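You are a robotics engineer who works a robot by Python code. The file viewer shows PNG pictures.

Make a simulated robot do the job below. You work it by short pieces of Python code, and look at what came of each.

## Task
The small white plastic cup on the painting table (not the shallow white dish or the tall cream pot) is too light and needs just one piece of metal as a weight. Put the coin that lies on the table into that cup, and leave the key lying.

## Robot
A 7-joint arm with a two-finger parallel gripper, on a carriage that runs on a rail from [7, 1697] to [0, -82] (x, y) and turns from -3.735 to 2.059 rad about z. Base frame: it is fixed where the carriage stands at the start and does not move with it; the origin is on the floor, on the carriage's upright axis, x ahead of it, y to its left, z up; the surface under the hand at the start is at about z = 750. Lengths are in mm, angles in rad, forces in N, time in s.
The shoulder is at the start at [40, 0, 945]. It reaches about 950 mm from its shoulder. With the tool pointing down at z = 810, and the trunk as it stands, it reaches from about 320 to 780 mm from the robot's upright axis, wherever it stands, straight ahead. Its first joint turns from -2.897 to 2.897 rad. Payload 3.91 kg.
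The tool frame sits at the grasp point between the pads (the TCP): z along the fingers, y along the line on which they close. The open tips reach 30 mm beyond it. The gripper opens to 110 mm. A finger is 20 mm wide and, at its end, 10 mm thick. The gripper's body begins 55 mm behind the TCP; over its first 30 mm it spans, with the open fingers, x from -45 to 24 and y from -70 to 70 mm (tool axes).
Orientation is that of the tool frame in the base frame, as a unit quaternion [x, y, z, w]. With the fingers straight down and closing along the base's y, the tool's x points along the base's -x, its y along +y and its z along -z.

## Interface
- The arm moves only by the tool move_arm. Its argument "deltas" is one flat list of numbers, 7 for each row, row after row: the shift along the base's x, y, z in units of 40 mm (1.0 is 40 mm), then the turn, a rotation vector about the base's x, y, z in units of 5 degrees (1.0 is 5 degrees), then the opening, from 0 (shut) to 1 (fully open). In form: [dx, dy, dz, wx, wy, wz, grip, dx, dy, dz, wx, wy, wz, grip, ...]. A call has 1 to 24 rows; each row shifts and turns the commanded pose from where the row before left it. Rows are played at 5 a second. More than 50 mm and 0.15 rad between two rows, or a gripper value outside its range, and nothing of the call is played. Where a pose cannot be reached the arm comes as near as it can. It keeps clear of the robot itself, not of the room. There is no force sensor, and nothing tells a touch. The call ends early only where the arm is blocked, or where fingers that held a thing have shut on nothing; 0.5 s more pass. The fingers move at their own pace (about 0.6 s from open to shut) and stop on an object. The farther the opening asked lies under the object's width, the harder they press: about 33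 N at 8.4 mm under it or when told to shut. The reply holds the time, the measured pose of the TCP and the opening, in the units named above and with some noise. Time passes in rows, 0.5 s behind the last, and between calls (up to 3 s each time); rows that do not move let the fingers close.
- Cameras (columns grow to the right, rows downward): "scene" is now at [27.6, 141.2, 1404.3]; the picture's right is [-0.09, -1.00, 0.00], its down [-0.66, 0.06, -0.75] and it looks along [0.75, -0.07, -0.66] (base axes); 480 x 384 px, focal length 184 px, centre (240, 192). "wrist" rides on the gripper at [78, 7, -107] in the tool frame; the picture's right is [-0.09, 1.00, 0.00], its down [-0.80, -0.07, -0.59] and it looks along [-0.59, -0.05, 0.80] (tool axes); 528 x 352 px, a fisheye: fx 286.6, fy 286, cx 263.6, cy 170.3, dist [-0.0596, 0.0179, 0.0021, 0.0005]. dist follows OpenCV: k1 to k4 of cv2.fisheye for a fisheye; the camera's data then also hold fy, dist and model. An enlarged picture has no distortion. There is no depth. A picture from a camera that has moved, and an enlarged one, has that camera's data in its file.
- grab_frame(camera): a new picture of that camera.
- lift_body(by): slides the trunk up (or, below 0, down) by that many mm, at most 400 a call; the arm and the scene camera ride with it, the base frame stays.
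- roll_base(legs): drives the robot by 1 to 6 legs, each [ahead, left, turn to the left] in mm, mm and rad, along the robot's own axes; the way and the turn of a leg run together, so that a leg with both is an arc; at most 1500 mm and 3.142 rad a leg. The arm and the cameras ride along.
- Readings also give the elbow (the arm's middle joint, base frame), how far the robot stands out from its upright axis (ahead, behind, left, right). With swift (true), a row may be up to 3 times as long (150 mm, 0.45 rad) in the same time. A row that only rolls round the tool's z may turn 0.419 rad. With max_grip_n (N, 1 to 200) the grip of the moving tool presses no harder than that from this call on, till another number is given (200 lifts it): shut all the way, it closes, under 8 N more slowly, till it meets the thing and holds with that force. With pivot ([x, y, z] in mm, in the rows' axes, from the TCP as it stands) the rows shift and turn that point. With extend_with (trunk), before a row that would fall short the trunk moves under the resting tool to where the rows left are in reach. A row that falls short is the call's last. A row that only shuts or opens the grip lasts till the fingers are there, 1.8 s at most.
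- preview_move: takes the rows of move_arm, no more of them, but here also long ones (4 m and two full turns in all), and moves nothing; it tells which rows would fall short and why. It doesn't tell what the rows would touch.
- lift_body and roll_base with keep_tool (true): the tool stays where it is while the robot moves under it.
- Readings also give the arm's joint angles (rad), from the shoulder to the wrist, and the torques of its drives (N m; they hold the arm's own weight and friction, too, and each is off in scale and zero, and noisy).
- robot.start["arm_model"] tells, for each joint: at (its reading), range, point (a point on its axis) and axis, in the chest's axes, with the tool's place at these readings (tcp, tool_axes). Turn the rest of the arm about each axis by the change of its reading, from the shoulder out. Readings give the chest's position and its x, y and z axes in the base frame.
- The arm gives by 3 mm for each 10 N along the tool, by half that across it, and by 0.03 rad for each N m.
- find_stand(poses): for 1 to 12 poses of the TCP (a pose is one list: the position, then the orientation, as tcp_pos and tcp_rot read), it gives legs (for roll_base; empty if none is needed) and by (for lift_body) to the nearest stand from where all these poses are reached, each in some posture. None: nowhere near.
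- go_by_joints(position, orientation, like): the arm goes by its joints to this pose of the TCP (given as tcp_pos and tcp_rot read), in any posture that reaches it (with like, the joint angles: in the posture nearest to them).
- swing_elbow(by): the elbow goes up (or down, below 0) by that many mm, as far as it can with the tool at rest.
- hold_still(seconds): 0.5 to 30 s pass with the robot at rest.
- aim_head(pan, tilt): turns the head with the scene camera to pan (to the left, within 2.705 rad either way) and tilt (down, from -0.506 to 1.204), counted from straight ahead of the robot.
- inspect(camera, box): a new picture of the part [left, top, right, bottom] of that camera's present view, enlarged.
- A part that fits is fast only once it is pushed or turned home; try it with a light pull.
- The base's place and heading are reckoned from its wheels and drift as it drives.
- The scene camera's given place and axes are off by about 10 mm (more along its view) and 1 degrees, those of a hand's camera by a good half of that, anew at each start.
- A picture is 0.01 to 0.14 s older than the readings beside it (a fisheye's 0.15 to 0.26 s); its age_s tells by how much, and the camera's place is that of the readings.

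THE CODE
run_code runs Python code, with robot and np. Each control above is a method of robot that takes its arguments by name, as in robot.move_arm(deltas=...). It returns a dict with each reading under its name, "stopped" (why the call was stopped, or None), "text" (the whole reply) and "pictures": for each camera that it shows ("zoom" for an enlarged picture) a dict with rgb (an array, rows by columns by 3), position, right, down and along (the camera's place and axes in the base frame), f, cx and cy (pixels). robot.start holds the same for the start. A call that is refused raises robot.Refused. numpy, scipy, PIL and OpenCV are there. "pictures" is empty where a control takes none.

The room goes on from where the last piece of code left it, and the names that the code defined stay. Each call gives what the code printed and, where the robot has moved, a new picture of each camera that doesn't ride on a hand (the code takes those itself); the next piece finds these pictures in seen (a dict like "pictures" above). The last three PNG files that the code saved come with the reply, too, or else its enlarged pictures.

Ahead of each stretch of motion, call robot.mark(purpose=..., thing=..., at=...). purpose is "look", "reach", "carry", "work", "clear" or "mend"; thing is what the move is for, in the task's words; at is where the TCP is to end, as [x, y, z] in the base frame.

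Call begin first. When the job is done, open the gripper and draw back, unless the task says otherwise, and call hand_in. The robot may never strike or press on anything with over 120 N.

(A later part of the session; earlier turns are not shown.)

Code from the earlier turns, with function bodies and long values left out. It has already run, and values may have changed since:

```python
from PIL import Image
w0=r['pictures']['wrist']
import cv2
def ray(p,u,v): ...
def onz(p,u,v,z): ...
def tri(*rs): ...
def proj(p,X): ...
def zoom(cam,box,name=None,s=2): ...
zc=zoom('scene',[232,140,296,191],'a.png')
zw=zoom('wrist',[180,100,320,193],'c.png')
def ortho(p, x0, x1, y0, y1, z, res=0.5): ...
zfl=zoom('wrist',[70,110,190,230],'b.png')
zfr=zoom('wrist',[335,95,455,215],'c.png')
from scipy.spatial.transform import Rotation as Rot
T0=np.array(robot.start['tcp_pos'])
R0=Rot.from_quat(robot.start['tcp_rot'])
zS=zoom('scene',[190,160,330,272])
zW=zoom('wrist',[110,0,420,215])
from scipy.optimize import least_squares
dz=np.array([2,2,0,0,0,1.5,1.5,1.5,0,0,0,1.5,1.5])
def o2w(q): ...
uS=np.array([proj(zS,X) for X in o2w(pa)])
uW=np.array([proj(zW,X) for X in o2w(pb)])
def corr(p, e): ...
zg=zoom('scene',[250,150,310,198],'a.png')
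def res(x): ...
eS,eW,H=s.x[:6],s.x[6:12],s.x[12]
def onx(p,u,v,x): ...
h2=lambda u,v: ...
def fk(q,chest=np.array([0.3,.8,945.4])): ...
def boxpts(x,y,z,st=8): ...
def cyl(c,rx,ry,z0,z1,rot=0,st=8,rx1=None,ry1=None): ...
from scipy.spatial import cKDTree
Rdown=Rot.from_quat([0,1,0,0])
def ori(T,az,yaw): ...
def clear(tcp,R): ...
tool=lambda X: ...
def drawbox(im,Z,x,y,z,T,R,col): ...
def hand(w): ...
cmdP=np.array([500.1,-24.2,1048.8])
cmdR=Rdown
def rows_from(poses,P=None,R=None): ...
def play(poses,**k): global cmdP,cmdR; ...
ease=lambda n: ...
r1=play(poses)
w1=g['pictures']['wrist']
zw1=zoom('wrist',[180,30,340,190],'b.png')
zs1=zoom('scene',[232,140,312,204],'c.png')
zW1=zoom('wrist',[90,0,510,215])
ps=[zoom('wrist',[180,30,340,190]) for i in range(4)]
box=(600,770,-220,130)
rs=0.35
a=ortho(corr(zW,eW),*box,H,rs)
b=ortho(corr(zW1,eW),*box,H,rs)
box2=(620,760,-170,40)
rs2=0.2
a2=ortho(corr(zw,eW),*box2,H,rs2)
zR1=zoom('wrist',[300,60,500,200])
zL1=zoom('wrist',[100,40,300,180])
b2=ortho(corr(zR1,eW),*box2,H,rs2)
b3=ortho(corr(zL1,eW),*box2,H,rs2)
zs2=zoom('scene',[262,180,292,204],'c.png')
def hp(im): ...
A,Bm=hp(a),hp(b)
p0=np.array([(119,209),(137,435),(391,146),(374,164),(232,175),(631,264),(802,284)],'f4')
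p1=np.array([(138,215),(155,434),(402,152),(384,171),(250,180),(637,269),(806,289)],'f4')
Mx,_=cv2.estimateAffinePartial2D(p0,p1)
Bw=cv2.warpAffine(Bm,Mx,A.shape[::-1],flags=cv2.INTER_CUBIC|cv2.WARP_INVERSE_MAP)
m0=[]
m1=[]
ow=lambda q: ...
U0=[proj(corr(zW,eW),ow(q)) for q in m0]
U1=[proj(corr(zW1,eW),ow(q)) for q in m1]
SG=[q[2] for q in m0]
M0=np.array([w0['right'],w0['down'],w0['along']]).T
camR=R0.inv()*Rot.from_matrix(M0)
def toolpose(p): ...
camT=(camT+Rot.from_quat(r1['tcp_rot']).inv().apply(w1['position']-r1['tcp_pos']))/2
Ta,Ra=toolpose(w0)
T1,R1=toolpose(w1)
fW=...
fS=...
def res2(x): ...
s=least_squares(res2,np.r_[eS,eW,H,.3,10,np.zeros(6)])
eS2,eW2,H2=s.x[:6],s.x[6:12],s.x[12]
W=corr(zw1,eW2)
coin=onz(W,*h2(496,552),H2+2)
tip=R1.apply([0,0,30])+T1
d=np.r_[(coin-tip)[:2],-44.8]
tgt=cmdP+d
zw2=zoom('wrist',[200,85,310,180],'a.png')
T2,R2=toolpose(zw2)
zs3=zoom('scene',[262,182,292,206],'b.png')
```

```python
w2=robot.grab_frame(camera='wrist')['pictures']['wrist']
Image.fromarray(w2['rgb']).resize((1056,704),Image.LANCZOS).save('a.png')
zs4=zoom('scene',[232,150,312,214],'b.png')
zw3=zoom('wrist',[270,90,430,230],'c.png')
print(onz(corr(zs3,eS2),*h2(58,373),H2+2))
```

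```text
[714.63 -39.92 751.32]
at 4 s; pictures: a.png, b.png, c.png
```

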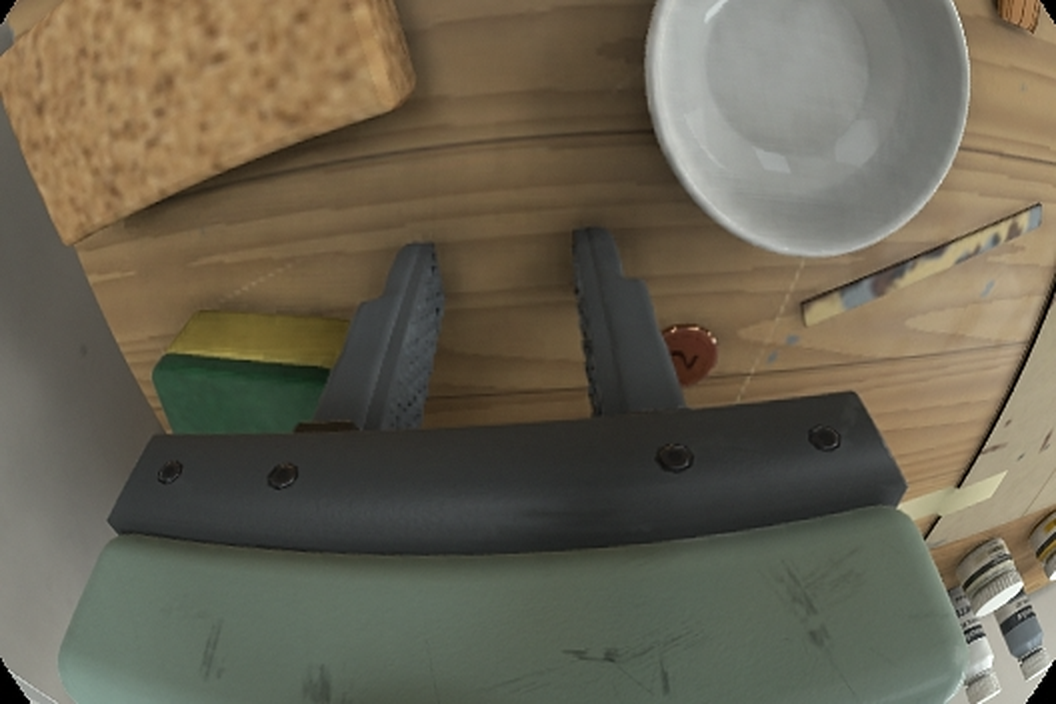

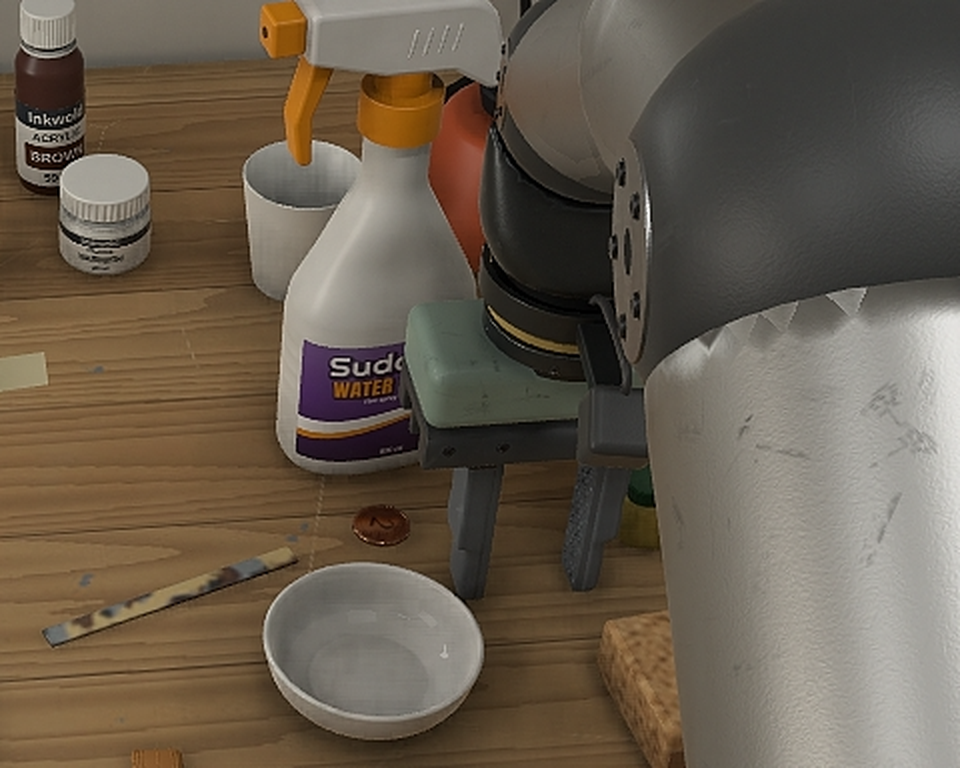

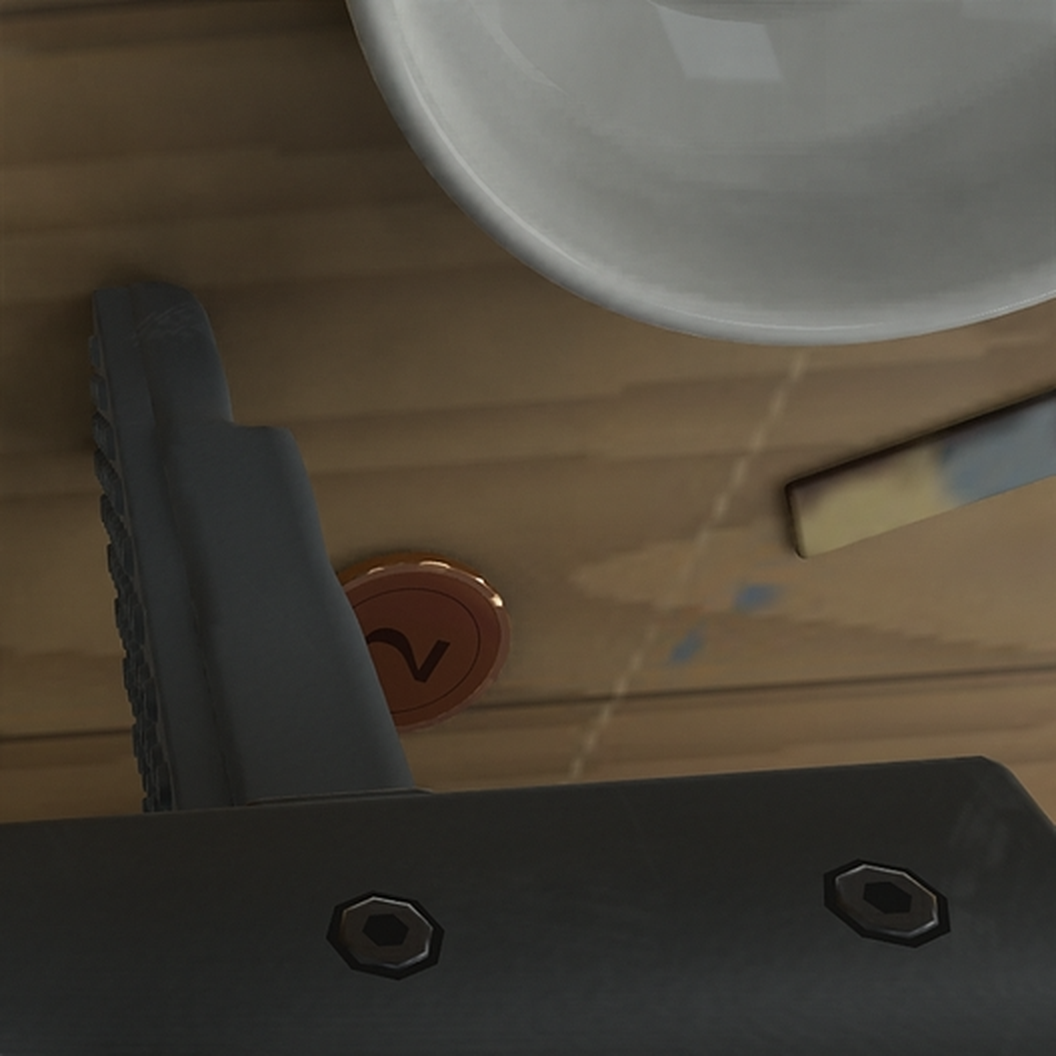

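```python
zW2=zoom('wrist',[90,0,510,215])
def lg(im,s1=1.5,s2=8):
    g=np.log(im.astype('f4').mean(2)+5);return cv2.GaussianBlur(g,(0,0),s1)-cv2.GaussianBlur(g,(0,0),s2)
from scipy.ndimage import map_coordinates
def projN(p,X):
    c=(X-p['position'])@np.array([p['right'],p['down'],p['along']]).T
    return c[:,:2]/c[:,2:]*p['f']+[p['cx'],p['cy']]
def shifted(p,d,w=(0,0,0)):
    q=dict(p);q['position']=p['position']+d;R=Rot.from_rotvec(np.radians(w))
    for k in('right','down','along'): q[k]=R.apply(p[k])
    return q
ref=lg(ortho(corr(zW1,eW2),*box,H2,rs))
def mk(regs):
    m=np.zeros(ref.shape,bool)
    for x0,x1,y0,y1 in regs: m[int((770-x1)/rs):int((770-x0)/rs),int((130-y1)/rs):int((130-y0)/rs)]=True
    return m
mask=mk([(710,735,-18,60),(622,655,-100,-76),(650,676,-200,-135),(690,720,70,100)])
def f(x):
    o=lg(ortho(shifted(corr(zW2,eW2),x[:3],x[3:]),*box,H2,rs));return np.r_[(o-ref)[mask]/.02/8,x[3:]/.15]
from scipy.optimize import approx_fprime
def gn(f,x,st,n=8):
    for i in range(n):
        r=f(x);J=np.array([(f(x+e)-f(x-e))/(2*e.sum()) for e in np.diag(st)]).T
        x=x-np.linalg.lstsq(J,r,rcond=None)[0]
    return x,np.sqrt(np.diag(np.linalg.inv(J.T@J))),r.std()
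x,sd,e=gn(f,np.zeros(6),[.2]*3+[.05]*3);print(x,sd,e)
tip2=T2+R2.apply([0,0,30]);tip2=zW2['position']+x[:3]+Rot.from_rotvec(np.radians(x[3:])).apply(tip2-zW2['position']);print('tip now',tip2,'table',H2)
c2=onz(shifted(corr(zw3,eW2),x[:3],x[3:]),*h2(402,649),H2+2);print(c2)
# bottle and cup again, with the better fit
Z=corr(zs1,eS2)
W=corr(zw,eW2+s.x[15:21])
print('bottle foot',[onz(W,*h2(*uv),H2+3) for uv in((480,850),(540,818),(620,797),(700,790),(760,805),(785,850))])
im=np.array(Image.fromarray(zs1['rgb']).resize((960,768),Image.LANCZOS))
def mkbottle(c,rot,rx=25,ry=42):
    Rb=Rot.from_euler('z',rot,degrees=True);o=[c[0],c[1],0]
    return np.vstack([cyl(c,rx,ry,750,828,rot),cyl(c,rx,ry,828,892,rot,rx1=14,ry1=14),cyl(c,18,18,905,940),Rb.apply(boxpts((-11,11),(-42,45),(940,972)))+o,Rb.apply(boxpts((-8,8),(45,60),(950,968)))+o,Rb.apply(boxpts((-7,7),(30,50),(897,942)))+o])
bottle=mkbottle((776,-47),18)
cup=cyl((901,-35),23,23,750,808,rx1=29,ry1=29)
for P,col in((bottle,(255,0,0)),(cup,(0,255,0))):
  for p in projN(Z,P)*2+.5: cv2.circle(im,(int(p[0]),int(p[1])),1,col,-1)
Image.fromarray(im).save('a.png')
kb=cKDTree(bottle);kc=cKDTree(cup)
F,B=hand(36);B=np.vstack([B,boxpts((-45,-24),(-35,35),(-70,-55))])
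for T in (10,15,18,20,22,25):
    for yaw in (0,15):
        R=ori(T,yaw,yaw);P=np.array([714.6,-40,750])-R.apply([8,0,30]);print(T,yaw,clear(P,R))
```

```text
[ 1.67 -1.09 -1.68 -0.07 -0.15  0.03] [0.16 0.23 0.17 0.05 0.07 0.03] 0.06986443010652651
tip now [677.78 -92.04 749.01] table 749.3198593811312
[713.86 -40.3  751.32]
bottle foot [array([761.67, -82.09, 752.32]), array([752.59, -65.41, 752.32]), array([747.73, -44.45, 752.32]), array([747.43, -24.13, 752.32]), array([753.75,  -9.33, 752.32]), array([769.28,  -3.75, 752.32])]
10 0 [  1.33  43.58 125.    -3.35 644.03]
10 15 [  1.34  35.61 120.34  -3.35 645.73]
15 0 [  8.73  39.55 133.72  -3.52 623.72]
15 15 [  6.66  31.61 129.05  -3.52 626.55]
18 0 [ 13.94  37.11 138.96  -3.62 611.68]
18 15 [ 11.83  29.23 134.29  -3.62 615.22]
20 0 [ 17.42  35.21 142.45  -3.68 603.75]
20 15 [ 15.28  27.64 137.77  -3.68 607.76]
22 0 [ 19.14  33.31 145.85  -3.75 595.89]
22 15 [ 15.99  26.07 141.02  -3.75 600.39]
25 0 [ 19.43  30.47 146.12  -3.85 584.3 ]
25 15 [ 16.28  23.43 141.28  -3.85 589.53]
at 4 s; pictures: a.png
```

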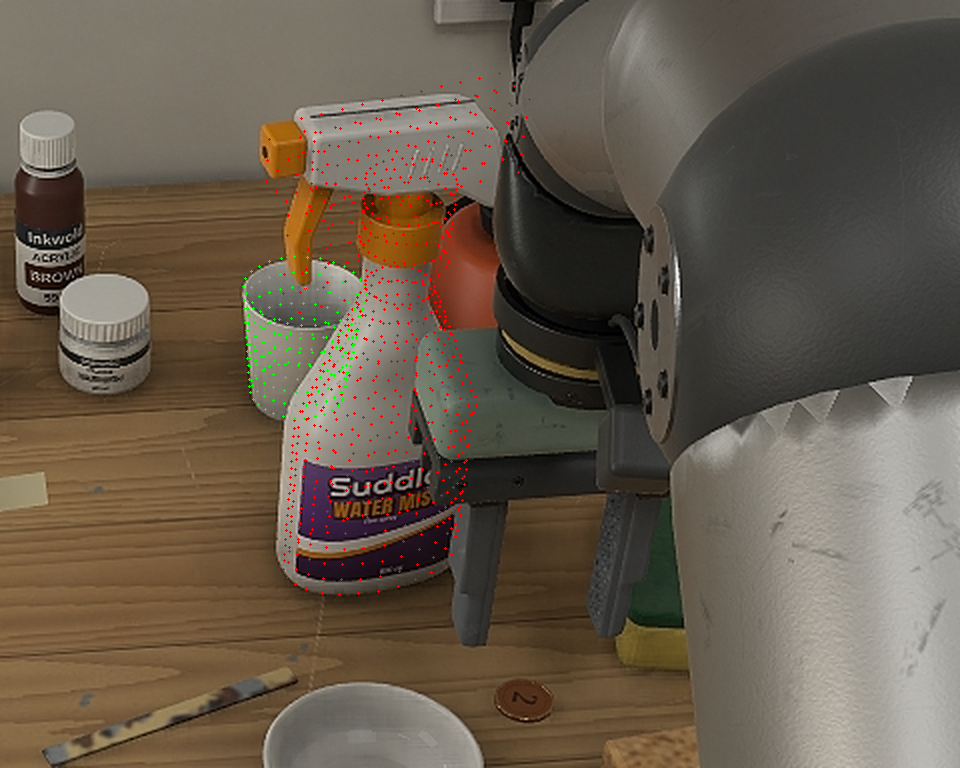

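```python
for z,L,zz in((zs2,[(335,441),(640,420),(604,338)],794.3),(zs3,[(328,572),(570,551),(538,478)],749.3)):
    print([onz(corr(z,eS2),*h2(*uv),zz) for uv in L], z['position'],z['along']*1000)
o2=ortho(shifted(corr(zW2,eW2),x[:3],x[3:]),*box,H2,rs);o1=ortho(corr(zW1,eW2),*box,H2,rs)
mix=np.stack([lg(o1),lg(o2),lg(o2)],-1);mix=np.clip(128+mix*900,0,255).astype('u1')
Image.fromarray(np.vstack([mix,o2])).save('a.png')
print([onz(shifted(corr(zw2,eW2),x[:3],x[3:]),*h2(*uv),749.3) for uv in((826,378),(181,432),(238,712))])
print([onz(corr(zw1,eW2),*h2(*uv),794.3) for uv in((732,603),(238,646),(277,828))])
```

```text
[array([663.77, -67.84, 794.3 ]), array([ 663.73, -114.47,  794.3 ]), array([ 682.37, -114.01,  794.3 ])] [  27.7  141.2 1404.3] [ 747.8  -69.1 -660.3]
[array([667.66, -73.2 , 749.3 ]), array([ 668.44, -111.79,  749.3 ]), array([ 685.06, -111.08,  749.3 ])] [  27.3  141.3 1404.3] [ 748.1  -69.2 -660. ]
[array([667.79, -73.04, 749.3 ]), array([ 667.66, -110.97,  749.3 ]), array([ 687.19, -111.04,  749.3 ])]
[array([663.82, -68.13, 794.3 ]), array([ 663.8 , -114.24,  794.3 ]), array([ 684.  , -114.45,  794.3 ])]
at 4 s; pictures: a.png
```

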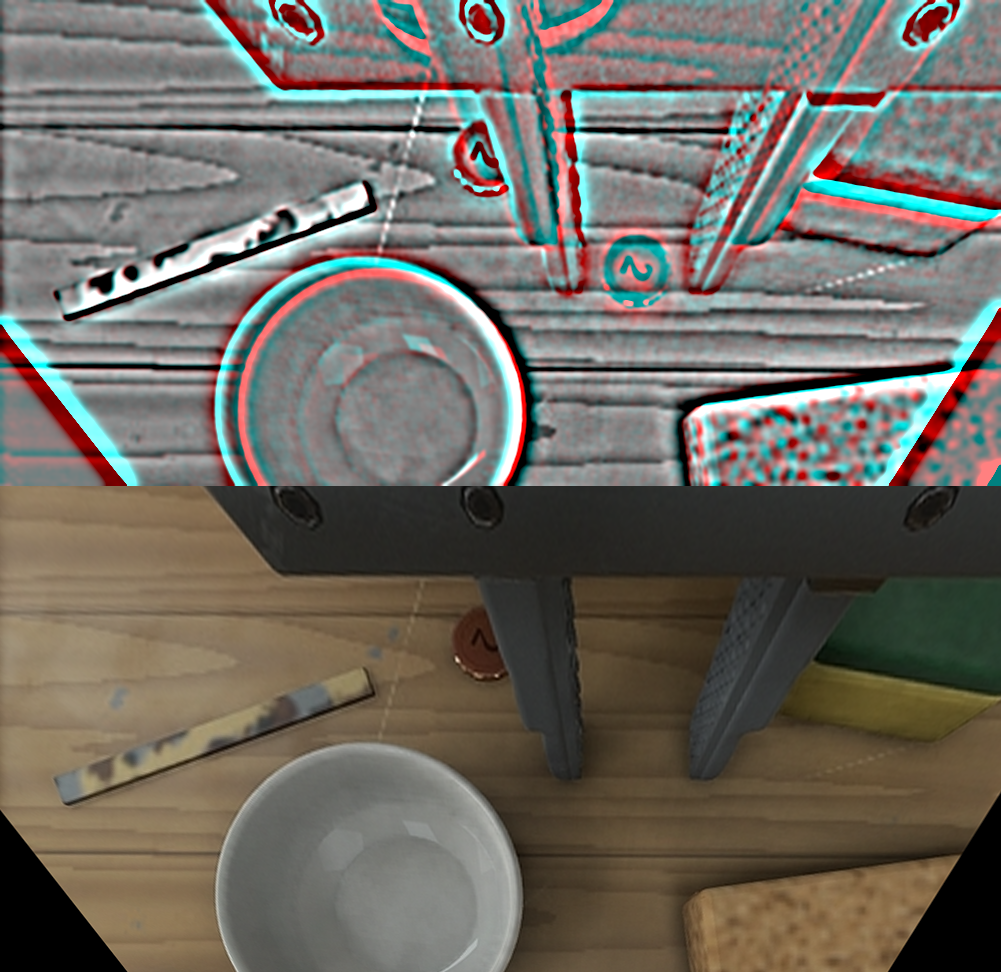

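```python
Rg=ori(18,0,0)
off=np.array([0.2,-1.1,1.2])
corner0=cmdP+cmdR.apply([10,0,30]);corner1=np.array([711.0,-40.2,749.3+11])-off
def bez(C,t):
    C=[np.array(c,float) for c in C]
    while len(C)>1: C=[a*(1-t)+b*t for a,b in zip(C,C[1:])]
    return C[0]
poses=[]
for t in ease(9):
    c=bez([corner0,corner0+[0,0,28],corner1+[-4,-3,14],corner1],t)
    R=ori(18*min(1,t/0.85),0,0);poses.append((c-R.apply([10,0,30]),R,.33));print(c,clear(*poses[-1][:2]))
print(robot.preview_move(deltas=rows_from(poses))['text'])
assert min(clear(p,r)[0] for p,r,g in poses)>12
robot.mark(purpose='mend',thing='coin',at=[float(v) for v in poses[-1][0]-[0,0,11]])
r3=play(poses)
zw4=zoom('wrist',[200,75,310,175],'a.png');T3,R3=toolpose(zw4);print(T3)
zs5=zoom('scene',[252,178,282,202],'b.png')
zW3=zoom('wrist',[90,0,510,215],'c.png')
```

```text
[666.32 -90.89 750.65] [ 32.36  21.04 155.63  -2.35 641.48]
[667.76 -89.16 756.78] [ 34.4   19.95 158.33   3.78 635.63]
[672.62 -83.33 763.68] [ 34.78  20.65 159.63  10.68 628.75]
[681.56 -72.66 768.4 ] [ 32.2   23.49 158.11  15.4  622.6 ]
[692.55 -59.65 769.45] [ 27.93  28.29 154.65  16.45 617.2 ]
[702.15 -48.48 767.24] [ 24.12  33.5  151.06  14.24 611.52]
[708.02 -41.89 763.53] [ 21.54  36.99 147.92  10.53 608.03]
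[710.34 -39.49 760.34] [ 18.57  38.06 144.66   7.34 609.96]
[710.8 -39.1 759.1] [ 17.76  38.19 143.8    6.1  610.31]
every row is in reach
time: 6.1
tcp_pos: [711.1, -39.4, 791.6]
tcp_rot: [0.0, 0.988, 0.001, 0.157]
gripper_width: 36.1
joint angles: [0.017, 0.813, -0.075, 1.426, 0.134, 0.593, -0.159]
joint torques: [-0.16, -21.89, -0.11, -7.14, 0.1, -0.28, -0.08]
elbow: [339.3, -11.8, 1176.8]
joints allow a turn about the tool's z of: [3.665, -3.491]
trunk travel left (down, up): [-390.0, 200.0]
robot x, y, heading: [2.1, -2.6, 0.006]
stands out: [735.0, 209.0, 1908.0, 293.0]
chest position: [0.3, 0.8, 945.4]
chest axes: [[1.0, 0.0, 0.0], [0.0, 1.0, 0.0], [0.0, 0.0, 1.0]]
head pan, tilt: [-0.093, 0.721]
cmd [711.04 -39.1  790.72] stopped None
[709.76 -41.   791.02]
at 6 s; pictures: scene, a.png, b.png, c.png
```

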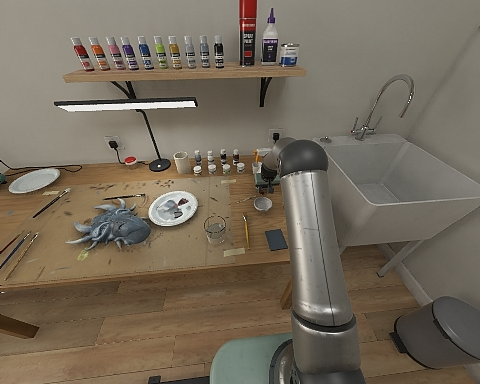

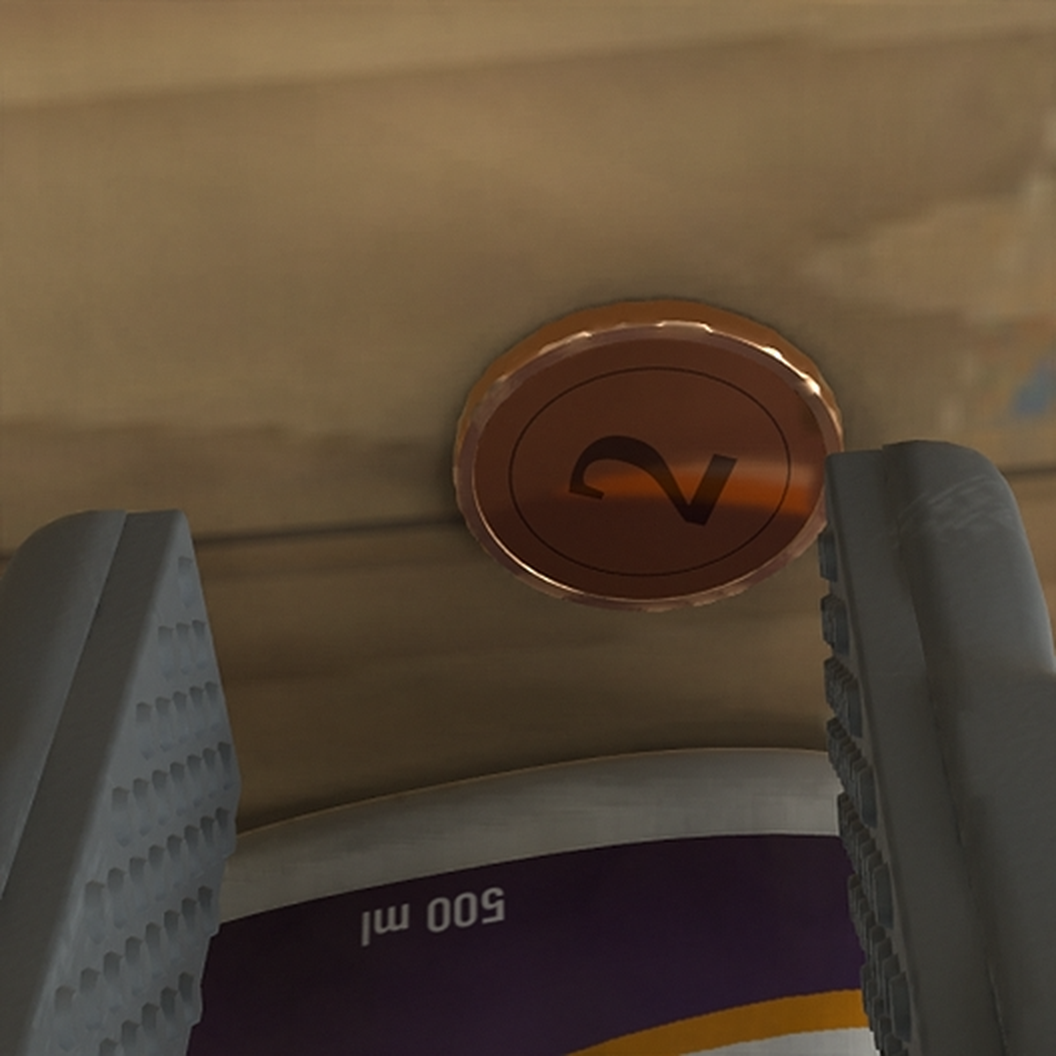

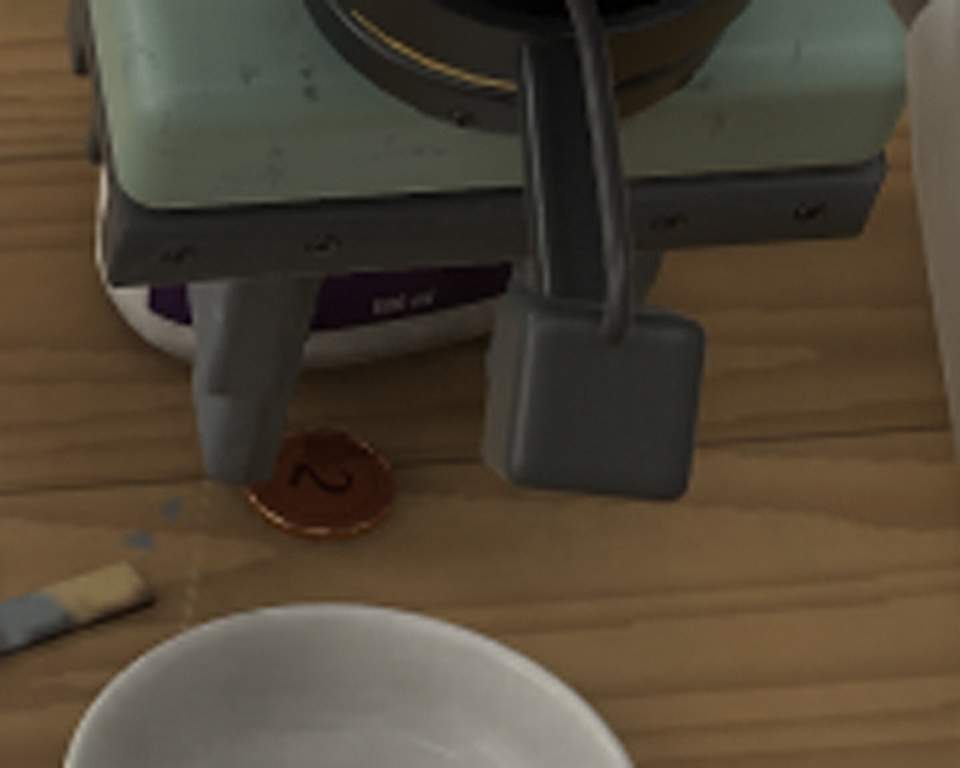

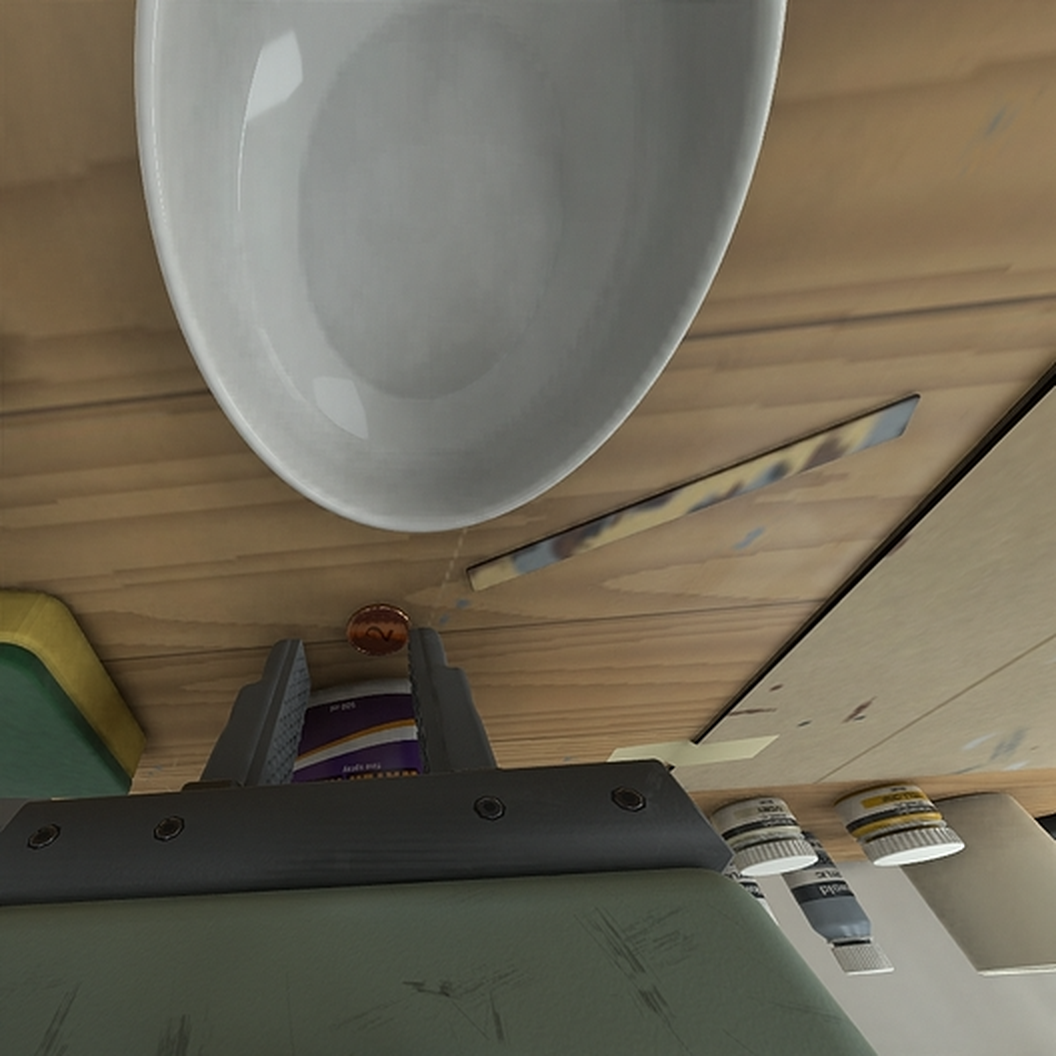

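```python
W=corr(zw4,eW2)
cc=onz(W,*h2(650,471),H2+2.5);print('coin by wrist',cc,'scene',onz(corr(zs5,eS2),*h2(321,481),H2+2.5))
mask=mk([(690,740,-15,85),(650,672,-110,-75),(695,735,-122,-75),(640,660,45,90)])
def f(x):
    o=lg(ortho(shifted(corr(zW3,eW2),x[:3],x[3:]),*box,H2,rs),sg);return np.r_[(o-ref)[mask]/.02/8,x[3:]/.4]
x3=np.r_[(np.array([714,-40.2,cc[2]])-cc),0,0,0]
for sg in (4,2.5,1.5):
    ref=lg(o1,sg);x3,sd,e=gn(f,x3,[.2]*3+[.05]*3);print(x3,sd,e)
o3=ortho(shifted(corr(zW3,eW2),x3[:3],x3[3:]),*box,H2,rs)
mix=np.stack([lg(o1),lg(o3),lg(o3)],-1);mix=np.clip(128+mix*900,0,255).astype('u1')
Image.fromarray(np.vstack([mix,o3])).save('a.png')
Tt,Rt=toolpose(shifted(zW3,x3[:3],x3[3:]))
print('tcp',Tt,'corners',[Tt+Rt.apply([10,y,30]) for y in(-19,0,19)])
W=shifted(W,x3[:3],x3[3:]);print('coin',onz(W,*h2(650,471),H2+2.5))
print('tri corner',tri(ray(W,*h2(826,455)),ray(corr(zs5,eS2),*h2(271,484))))
print('ring now',np.linalg.norm(onz(W,*h2(510,475),H2+2.5)-onz(W,*h2(790,465),H2+2.5)),'before',np.linalg.norm(onz(corr(zw1,eW2),*h2(421,555),H2+2.5)-onz(corr(zw1,eW2),*h2(571,550),H2+2.5)))
b0=onz(W,*h2(650,299),H2);print(b0,onx(W,*h2(650,325),b0[0]+.3))
```

```text
coin by wrist [717.   -32.44 751.82] scene [719.58 -31.52 751.82]
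[-3.8  -4.7   0.73 -0.85  0.28 -0.58] [0.24 0.41 0.31 0.1  0.11 0.09] 0.27753613462548327
[-6.64 -4.86 -2.67 -0.44 -1.04 -0.94] [0.13 0.24 0.17 0.06 0.06 0.05] 0.4170614132006437
[-7.7  -4.89 -3.69 -0.24 -1.39 -1.2 ] [0.08 0.16 0.1  0.04 0.04 0.03] 0.5251470812896153
tcp [703.71 -48.45 789.99] corners [array([703.79, -67.54, 758.42]), array([704.23, -48.55, 758.37]), array([704.67, -29.55, 758.32])]
coin [711.22 -40.19 751.82]
tri corner (array([732.74, -27.88, 735.12]), [np.float64(3.3282799237040495), np.float64(3.3282799237041285)])
ring now 17.517357895091823 before 17.64672758563132
[699.61 -38.98 749.32] [699.91 -39.09 751.22]
at 6 s; pictures: a.png
```

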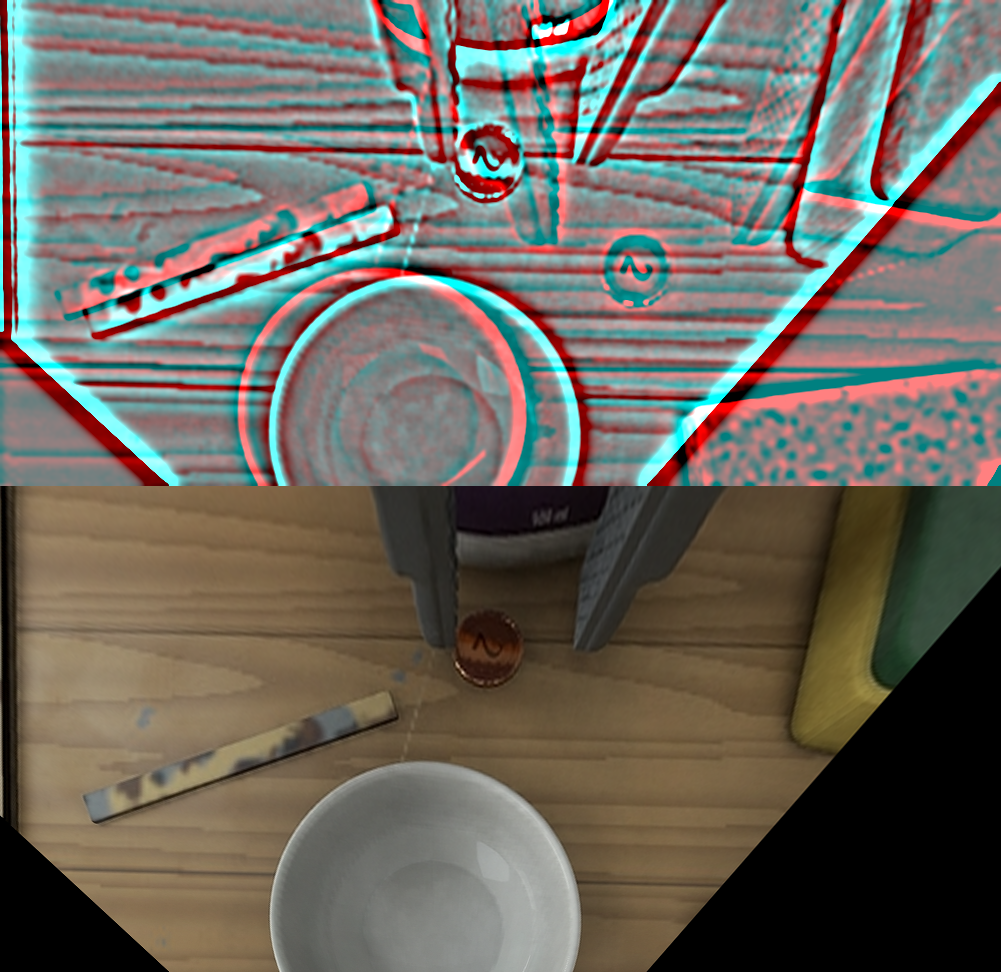

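```python
mask=mk([(690,740,-12,85),(650,672,-110,-75),(695,735,-122,-75),(640,660,45,90)])&~mk([(705,745,-30,0)])
x3=np.array([2,1,0,0,0,0.])
for sg in (4,2.5,1.5):
    ref=lg(o1,sg);x3,sd,e=gn(f,x3,[.2]*3+[.05]*3);print(x3,sd,e)
o3=ortho(shifted(corr(zW3,eW2),x3[:3],x3[3:]),*box,H2,rs)
mix=np.stack([lg(o1),lg(o3),lg(o3)],-1);mix=np.clip(128+mix*900,0,255).astype('u1')
Image.fromarray(np.vstack([mix,o3])).save('a.png')
Tt,Rt=toolpose(shifted(zW3,x3[:3],x3[3:]))
print('tcp',Tt,'corners',[Tt+Rt.apply([10,y,30]) for y in(-19,0,19)])
W=shifted(corr(zw4,eW2),x3[:3],x3[3:]);cc=onz(W,*h2(650,471),H2+2.3);print('coin',cc)
print('tri corner',tri(ray(W,*h2(826,455)),ray(corr(zs5,eS2),*h2(271,484))))
print('ring now',np.linalg.norm(onz(W,*h2(510,475),H2+2.3)-onz(W,*h2(790,465),H2+2.3)),'before',np.linalg.norm(onz(corr(zw1,eW2),*h2(421,555),H2+2.3)-onz(corr(zw1,eW2),*h2(571,550),H2+2.3)))
b0=onz(W,*h2(650,299),H2);print(b0,onx(W,*h2(650,325),b0[0]+.3))
print('bottle foot',[onz(W,*h2(*uv),H2+1) for uv in((250,830),(480,775),(700,748),(820,752))])
print('label',tri(ray(W,*h2(470,912)),ray(corr(zw,eW2+s.x[15:21]),*h2(610,826))))
F,B=hand(36);B=np.vstack([B,boxpts((-45,-24),(-55,55),(-100,-55))])
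for T in (18,20,22,24):
    R=ori(T,0,0);P=np.array([cc[0]-2,cc[1],749.3])-R.apply([10,0,30]);print(T,kb.query(R.apply(F)+P)[0].min(),kb.query(R.apply(B)+P)[0].min())
zs6=zoom('scene',[232,140,312,204],'b.png')
```

```text
[ 2.33  2.39 -0.47 -0.38 -0.22 -0.42] [0.26 0.38 0.42 0.1  0.15 0.08] 0.09073063815435387
[ 2.49  2.16 -0.44 -0.33 -0.18 -0.35] [0.14 0.2  0.23 0.05 0.08 0.04] 0.1398307387421796
[ 2.51  1.78 -0.9  -0.22 -0.29 -0.24] [0.09 0.13 0.14 0.03 0.05 0.03] 0.19031201645772836
tcp [712.63 -39.97 790.7 ] corners [array([712.41, -59.06, 759.13]), array([712.54, -40.06, 759.08]), array([712.66, -21.06, 759.03])]
coin [720.01 -31.6  751.62]
tri corner (array([711.41, -21.1 , 760.03]), [np.float64(0.36061478473095676), np.float64(0.36061478473104236)])
ring now 17.63075904999957 before 17.66602728291008
[708.27 -30.58 749.32] [708.57 -30.68 751.27]
bottle foot [array([754.01, -64.21, 750.32]), array([749.86, -46.36, 750.32]), array([748.89, -30.21, 750.32]), array([750.47, -21.57, 750.32])]
label (array([746.24, -46.69, 765.39]), [np.float64(0.08056861021987458), np.float64(0.0805686102198336)])
18 13.868566359226985 9.244672494546888
20 13.945728859702097 12.628772136319926
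22 14.08004500800142 16.06754641607876
24 14.269740313704858 19.529061151003134
at 6 s; pictures: a.png, b.png
```

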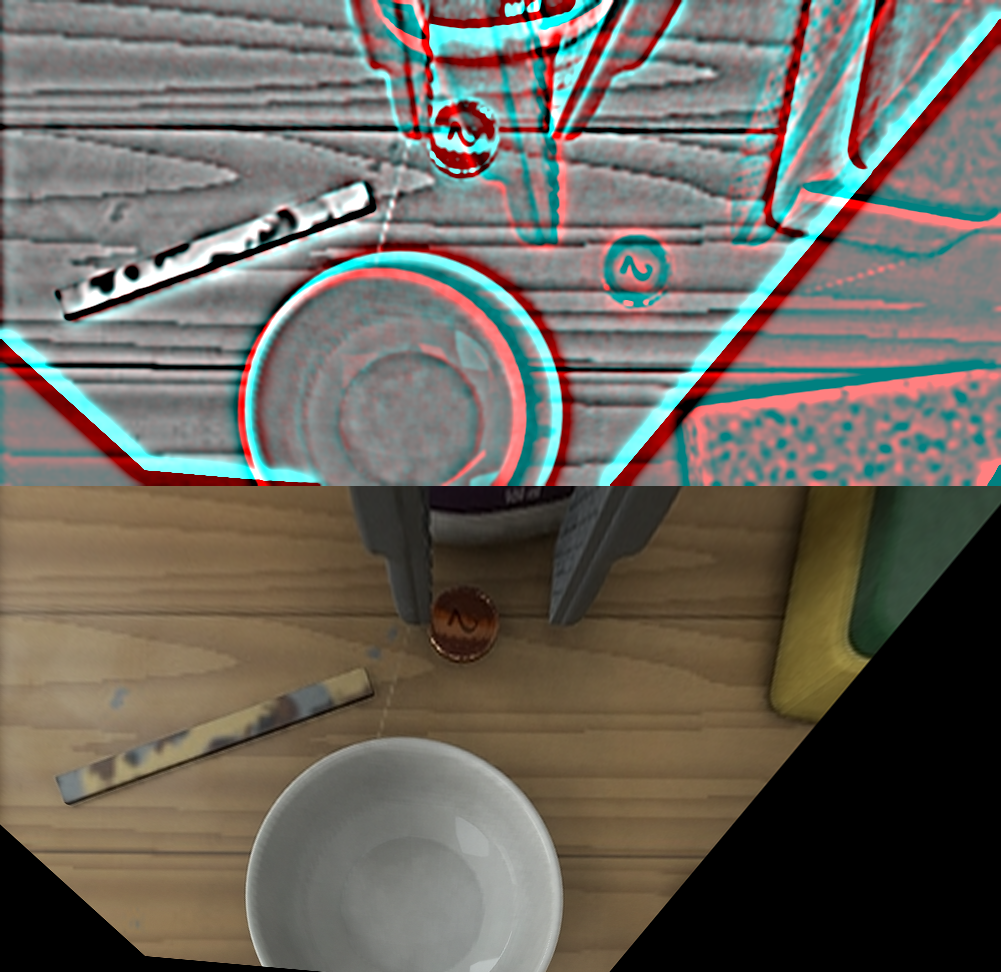

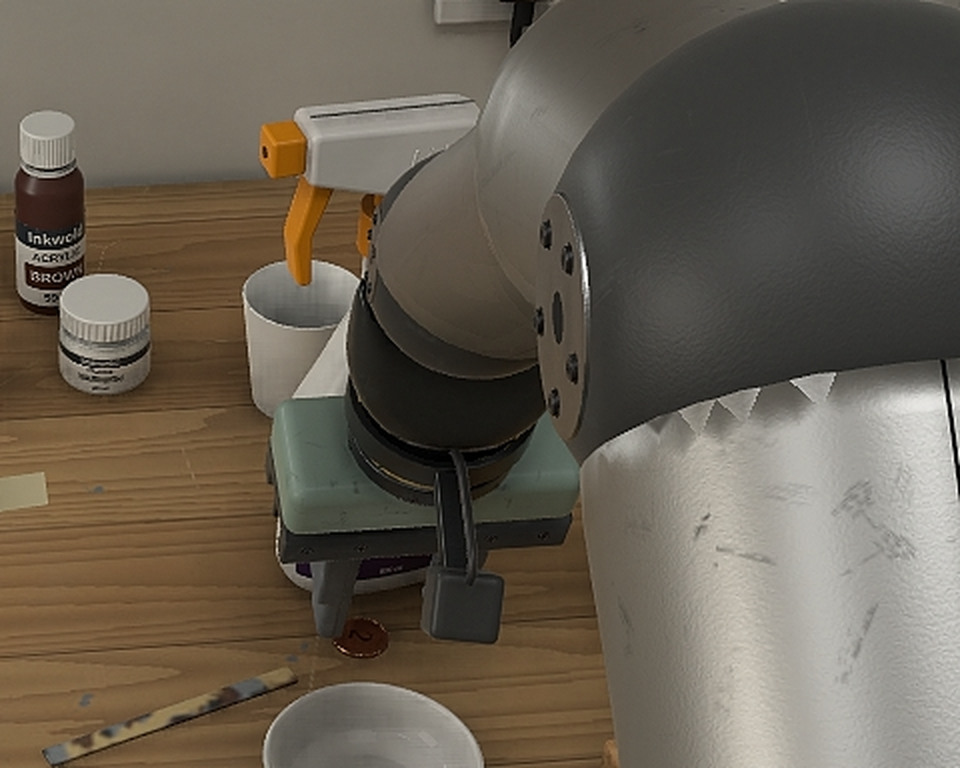

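```python
corner0=cmdP+cmdR.apply([10,0,30]);corner1=corner0+[5.5,8.5,-10.5]
poses=[]
for t in (.25,.6,.88,1):
    c=bez([corner0,corner0+[5.5,8.5,-1],corner1+[0,0,5],corner1],t);R=ori(18+2*min(1,t/.6),0,0)
    poses.append((c-R.apply([10,0,30]),R,.33))
robot.mark(purpose='reach',thing='coin',at=[float(v) for v in poses[-1][0]])
r4=play(poses)
zw5=zoom('wrist',[200,75,310,175],'a.png')
zs7=zoom('scene',[252,178,282,202],'b.png')
zW3=zoom('wrist',[90,0,510,215])
mask=mk([(690,740,10,85),(650,672,-100,-75),(695,735,-122,-72),(640,660,45,90),(680,710,-12,10)])
x4=np.array([2,1,0,0,0,0.])
for sg in (4,2.5,1.5):
    ref=lg(o1,sg);x4,sd,e=gn(f,x4,[.2]*3+[.05]*3);print(x4,sd,e)
Tt,Rt=toolpose(shifted(zW3,x4[:3],x4[3:]))
print('tcp',Tt,'corners',[Tt+Rt.apply([10,y,30]) for y in(-19,0,19)])
```

```text
time: 7.3
tcp_pos: [714.9, -29.1, 781.0]
tcp_rot: [0.001, 0.985, 0.0, 0.175]
gripper_width: 36.0
joint angles: [0.002, 0.826, -0.075, 1.442, 0.138, 0.529, -0.147]
joint torques: [1.53, -21.32, -1.01, -5.88, -0.06, -0.11, 0.0]
elbow: [343.3, -2.9, 1176.6]
joints allow a turn about the tool's z of: [3.84, -3.665]
trunk travel left (down, up): [-390.0, 200.0]
robot x, y, heading: [2.1, -2.6, 0.006]
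stands out: [737.0, 209.0, 1908.0, 293.0]
chest position: [0.2, 0.9, 945.5]
chest axes: [[1.0, 0.0001, 0.0002], [-0.0001, 1.0, -0.0001], [-0.0002, 0.0001, 1.0]]
head pan, tilt: [-0.093, 0.721]
cmd [715.44 -30.6  780.21] stopped None
[ 1.09  3.24 -1.01 -0.76 -0.52 -0.72] [0.21 0.35 0.42 0.09 0.15 0.09] 0.11053435396425103
[ 1.41  2.65 -1.2  -0.61 -0.5  -0.52] [0.11 0.18 0.22 0.05 0.08 0.05] 0.1695790097639263
[ 1.94  1.85 -0.82 -0.42 -0.27 -0.32] [0.07 0.11 0.14 0.03 0.05 0.03] 0.22644374742210477
tcp [716.85 -30.44 781.26] corners [array([717.64, -49.67, 749.79]), array([717.82, -30.67, 749.66]), array([718.  , -11.67, 749.52])]
at 7 s; pictures: scene, a.png, b.png
```

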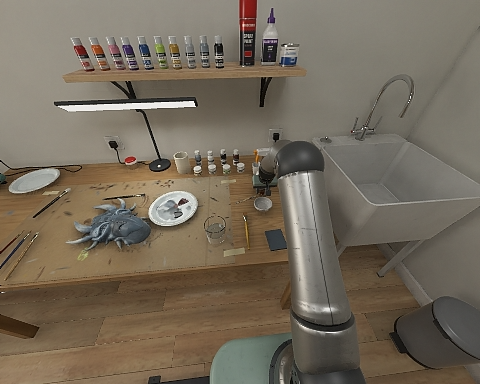

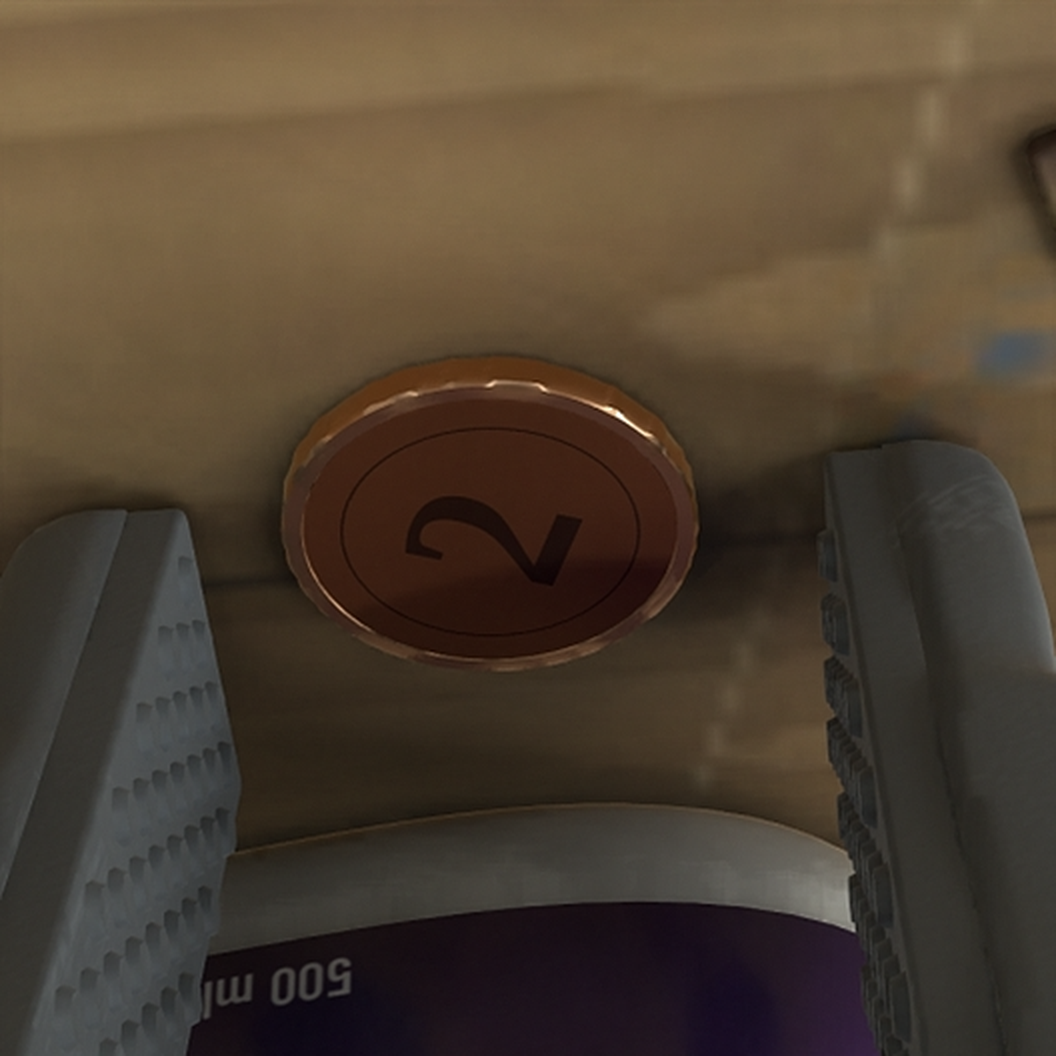

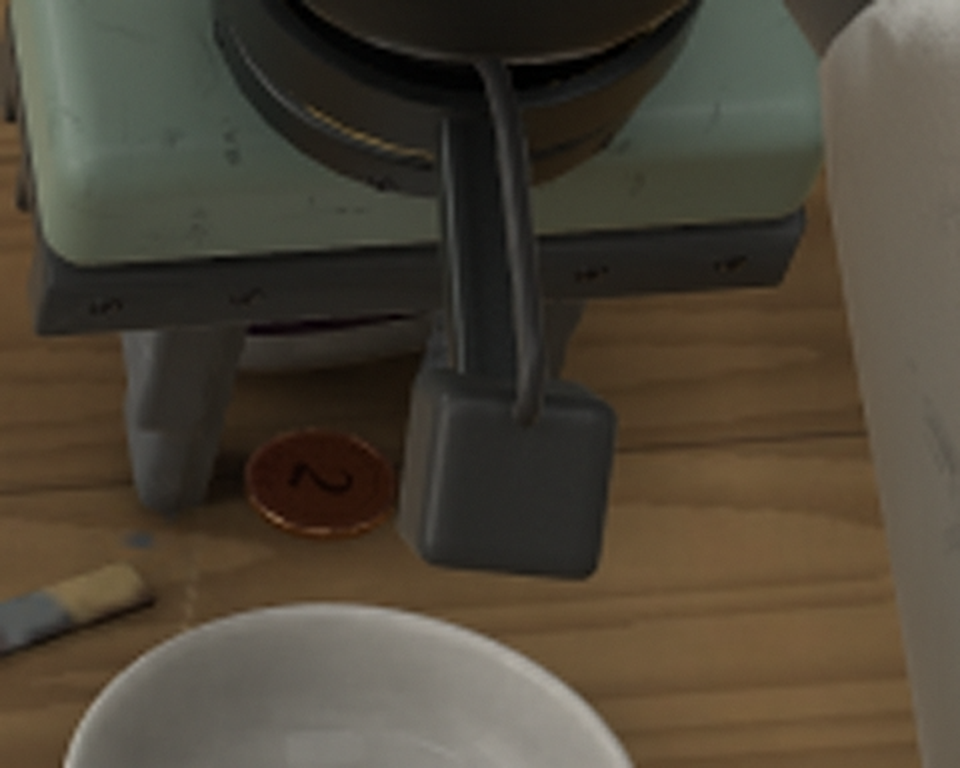

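```python
P=cmdP+[0.3,-0.6,-0.9]
robot.mark(purpose='reach',thing='coin',at=[float(v) for v in P])
r5=play([(P,cmdR,.33),(P,cmdR,0.0)],max_grip_n=14)
zw6=zoom('wrist',[200,75,310,175],'a.png')
zs8=zoom('scene',[252,178,282,202],'b.png')
```

```text
time: 8.4
tcp_pos: [714.7, -30.9, 781.7]
tcp_rot: [0.0, 0.985, 0.0, 0.173]
gripper_width: 23.5
joint angles: [0.003, 0.826, -0.075, 1.438, 0.136, 0.534, -0.148]
joint torques: [-0.23, -19.46, -1.09, -5.57, -0.01, 0.08, 0.07]
elbow: [346.6, -3.7, 1173.7]
joints allow a turn about the tool's z of: [3.84, -3.665]
trunk travel left (down, up): [-390.0, 200.0]
robot x, y, heading: [2.1, -2.6, 0.006]
stands out: [737.0, 209.0, 1908.0, 293.0]
chest position: [0.2, 0.8, 945.4]
chest axes: [[1.0, 0.0, 0.0002], [0.0, 1.0, 0.0], [-0.0002, 0.0, 1.0]]
head pan, tilt: [-0.093, 0.721]
cmd [715.74 -31.2  779.31] stopped None
at 8 s; pictures: scene, a.png, b.png
```

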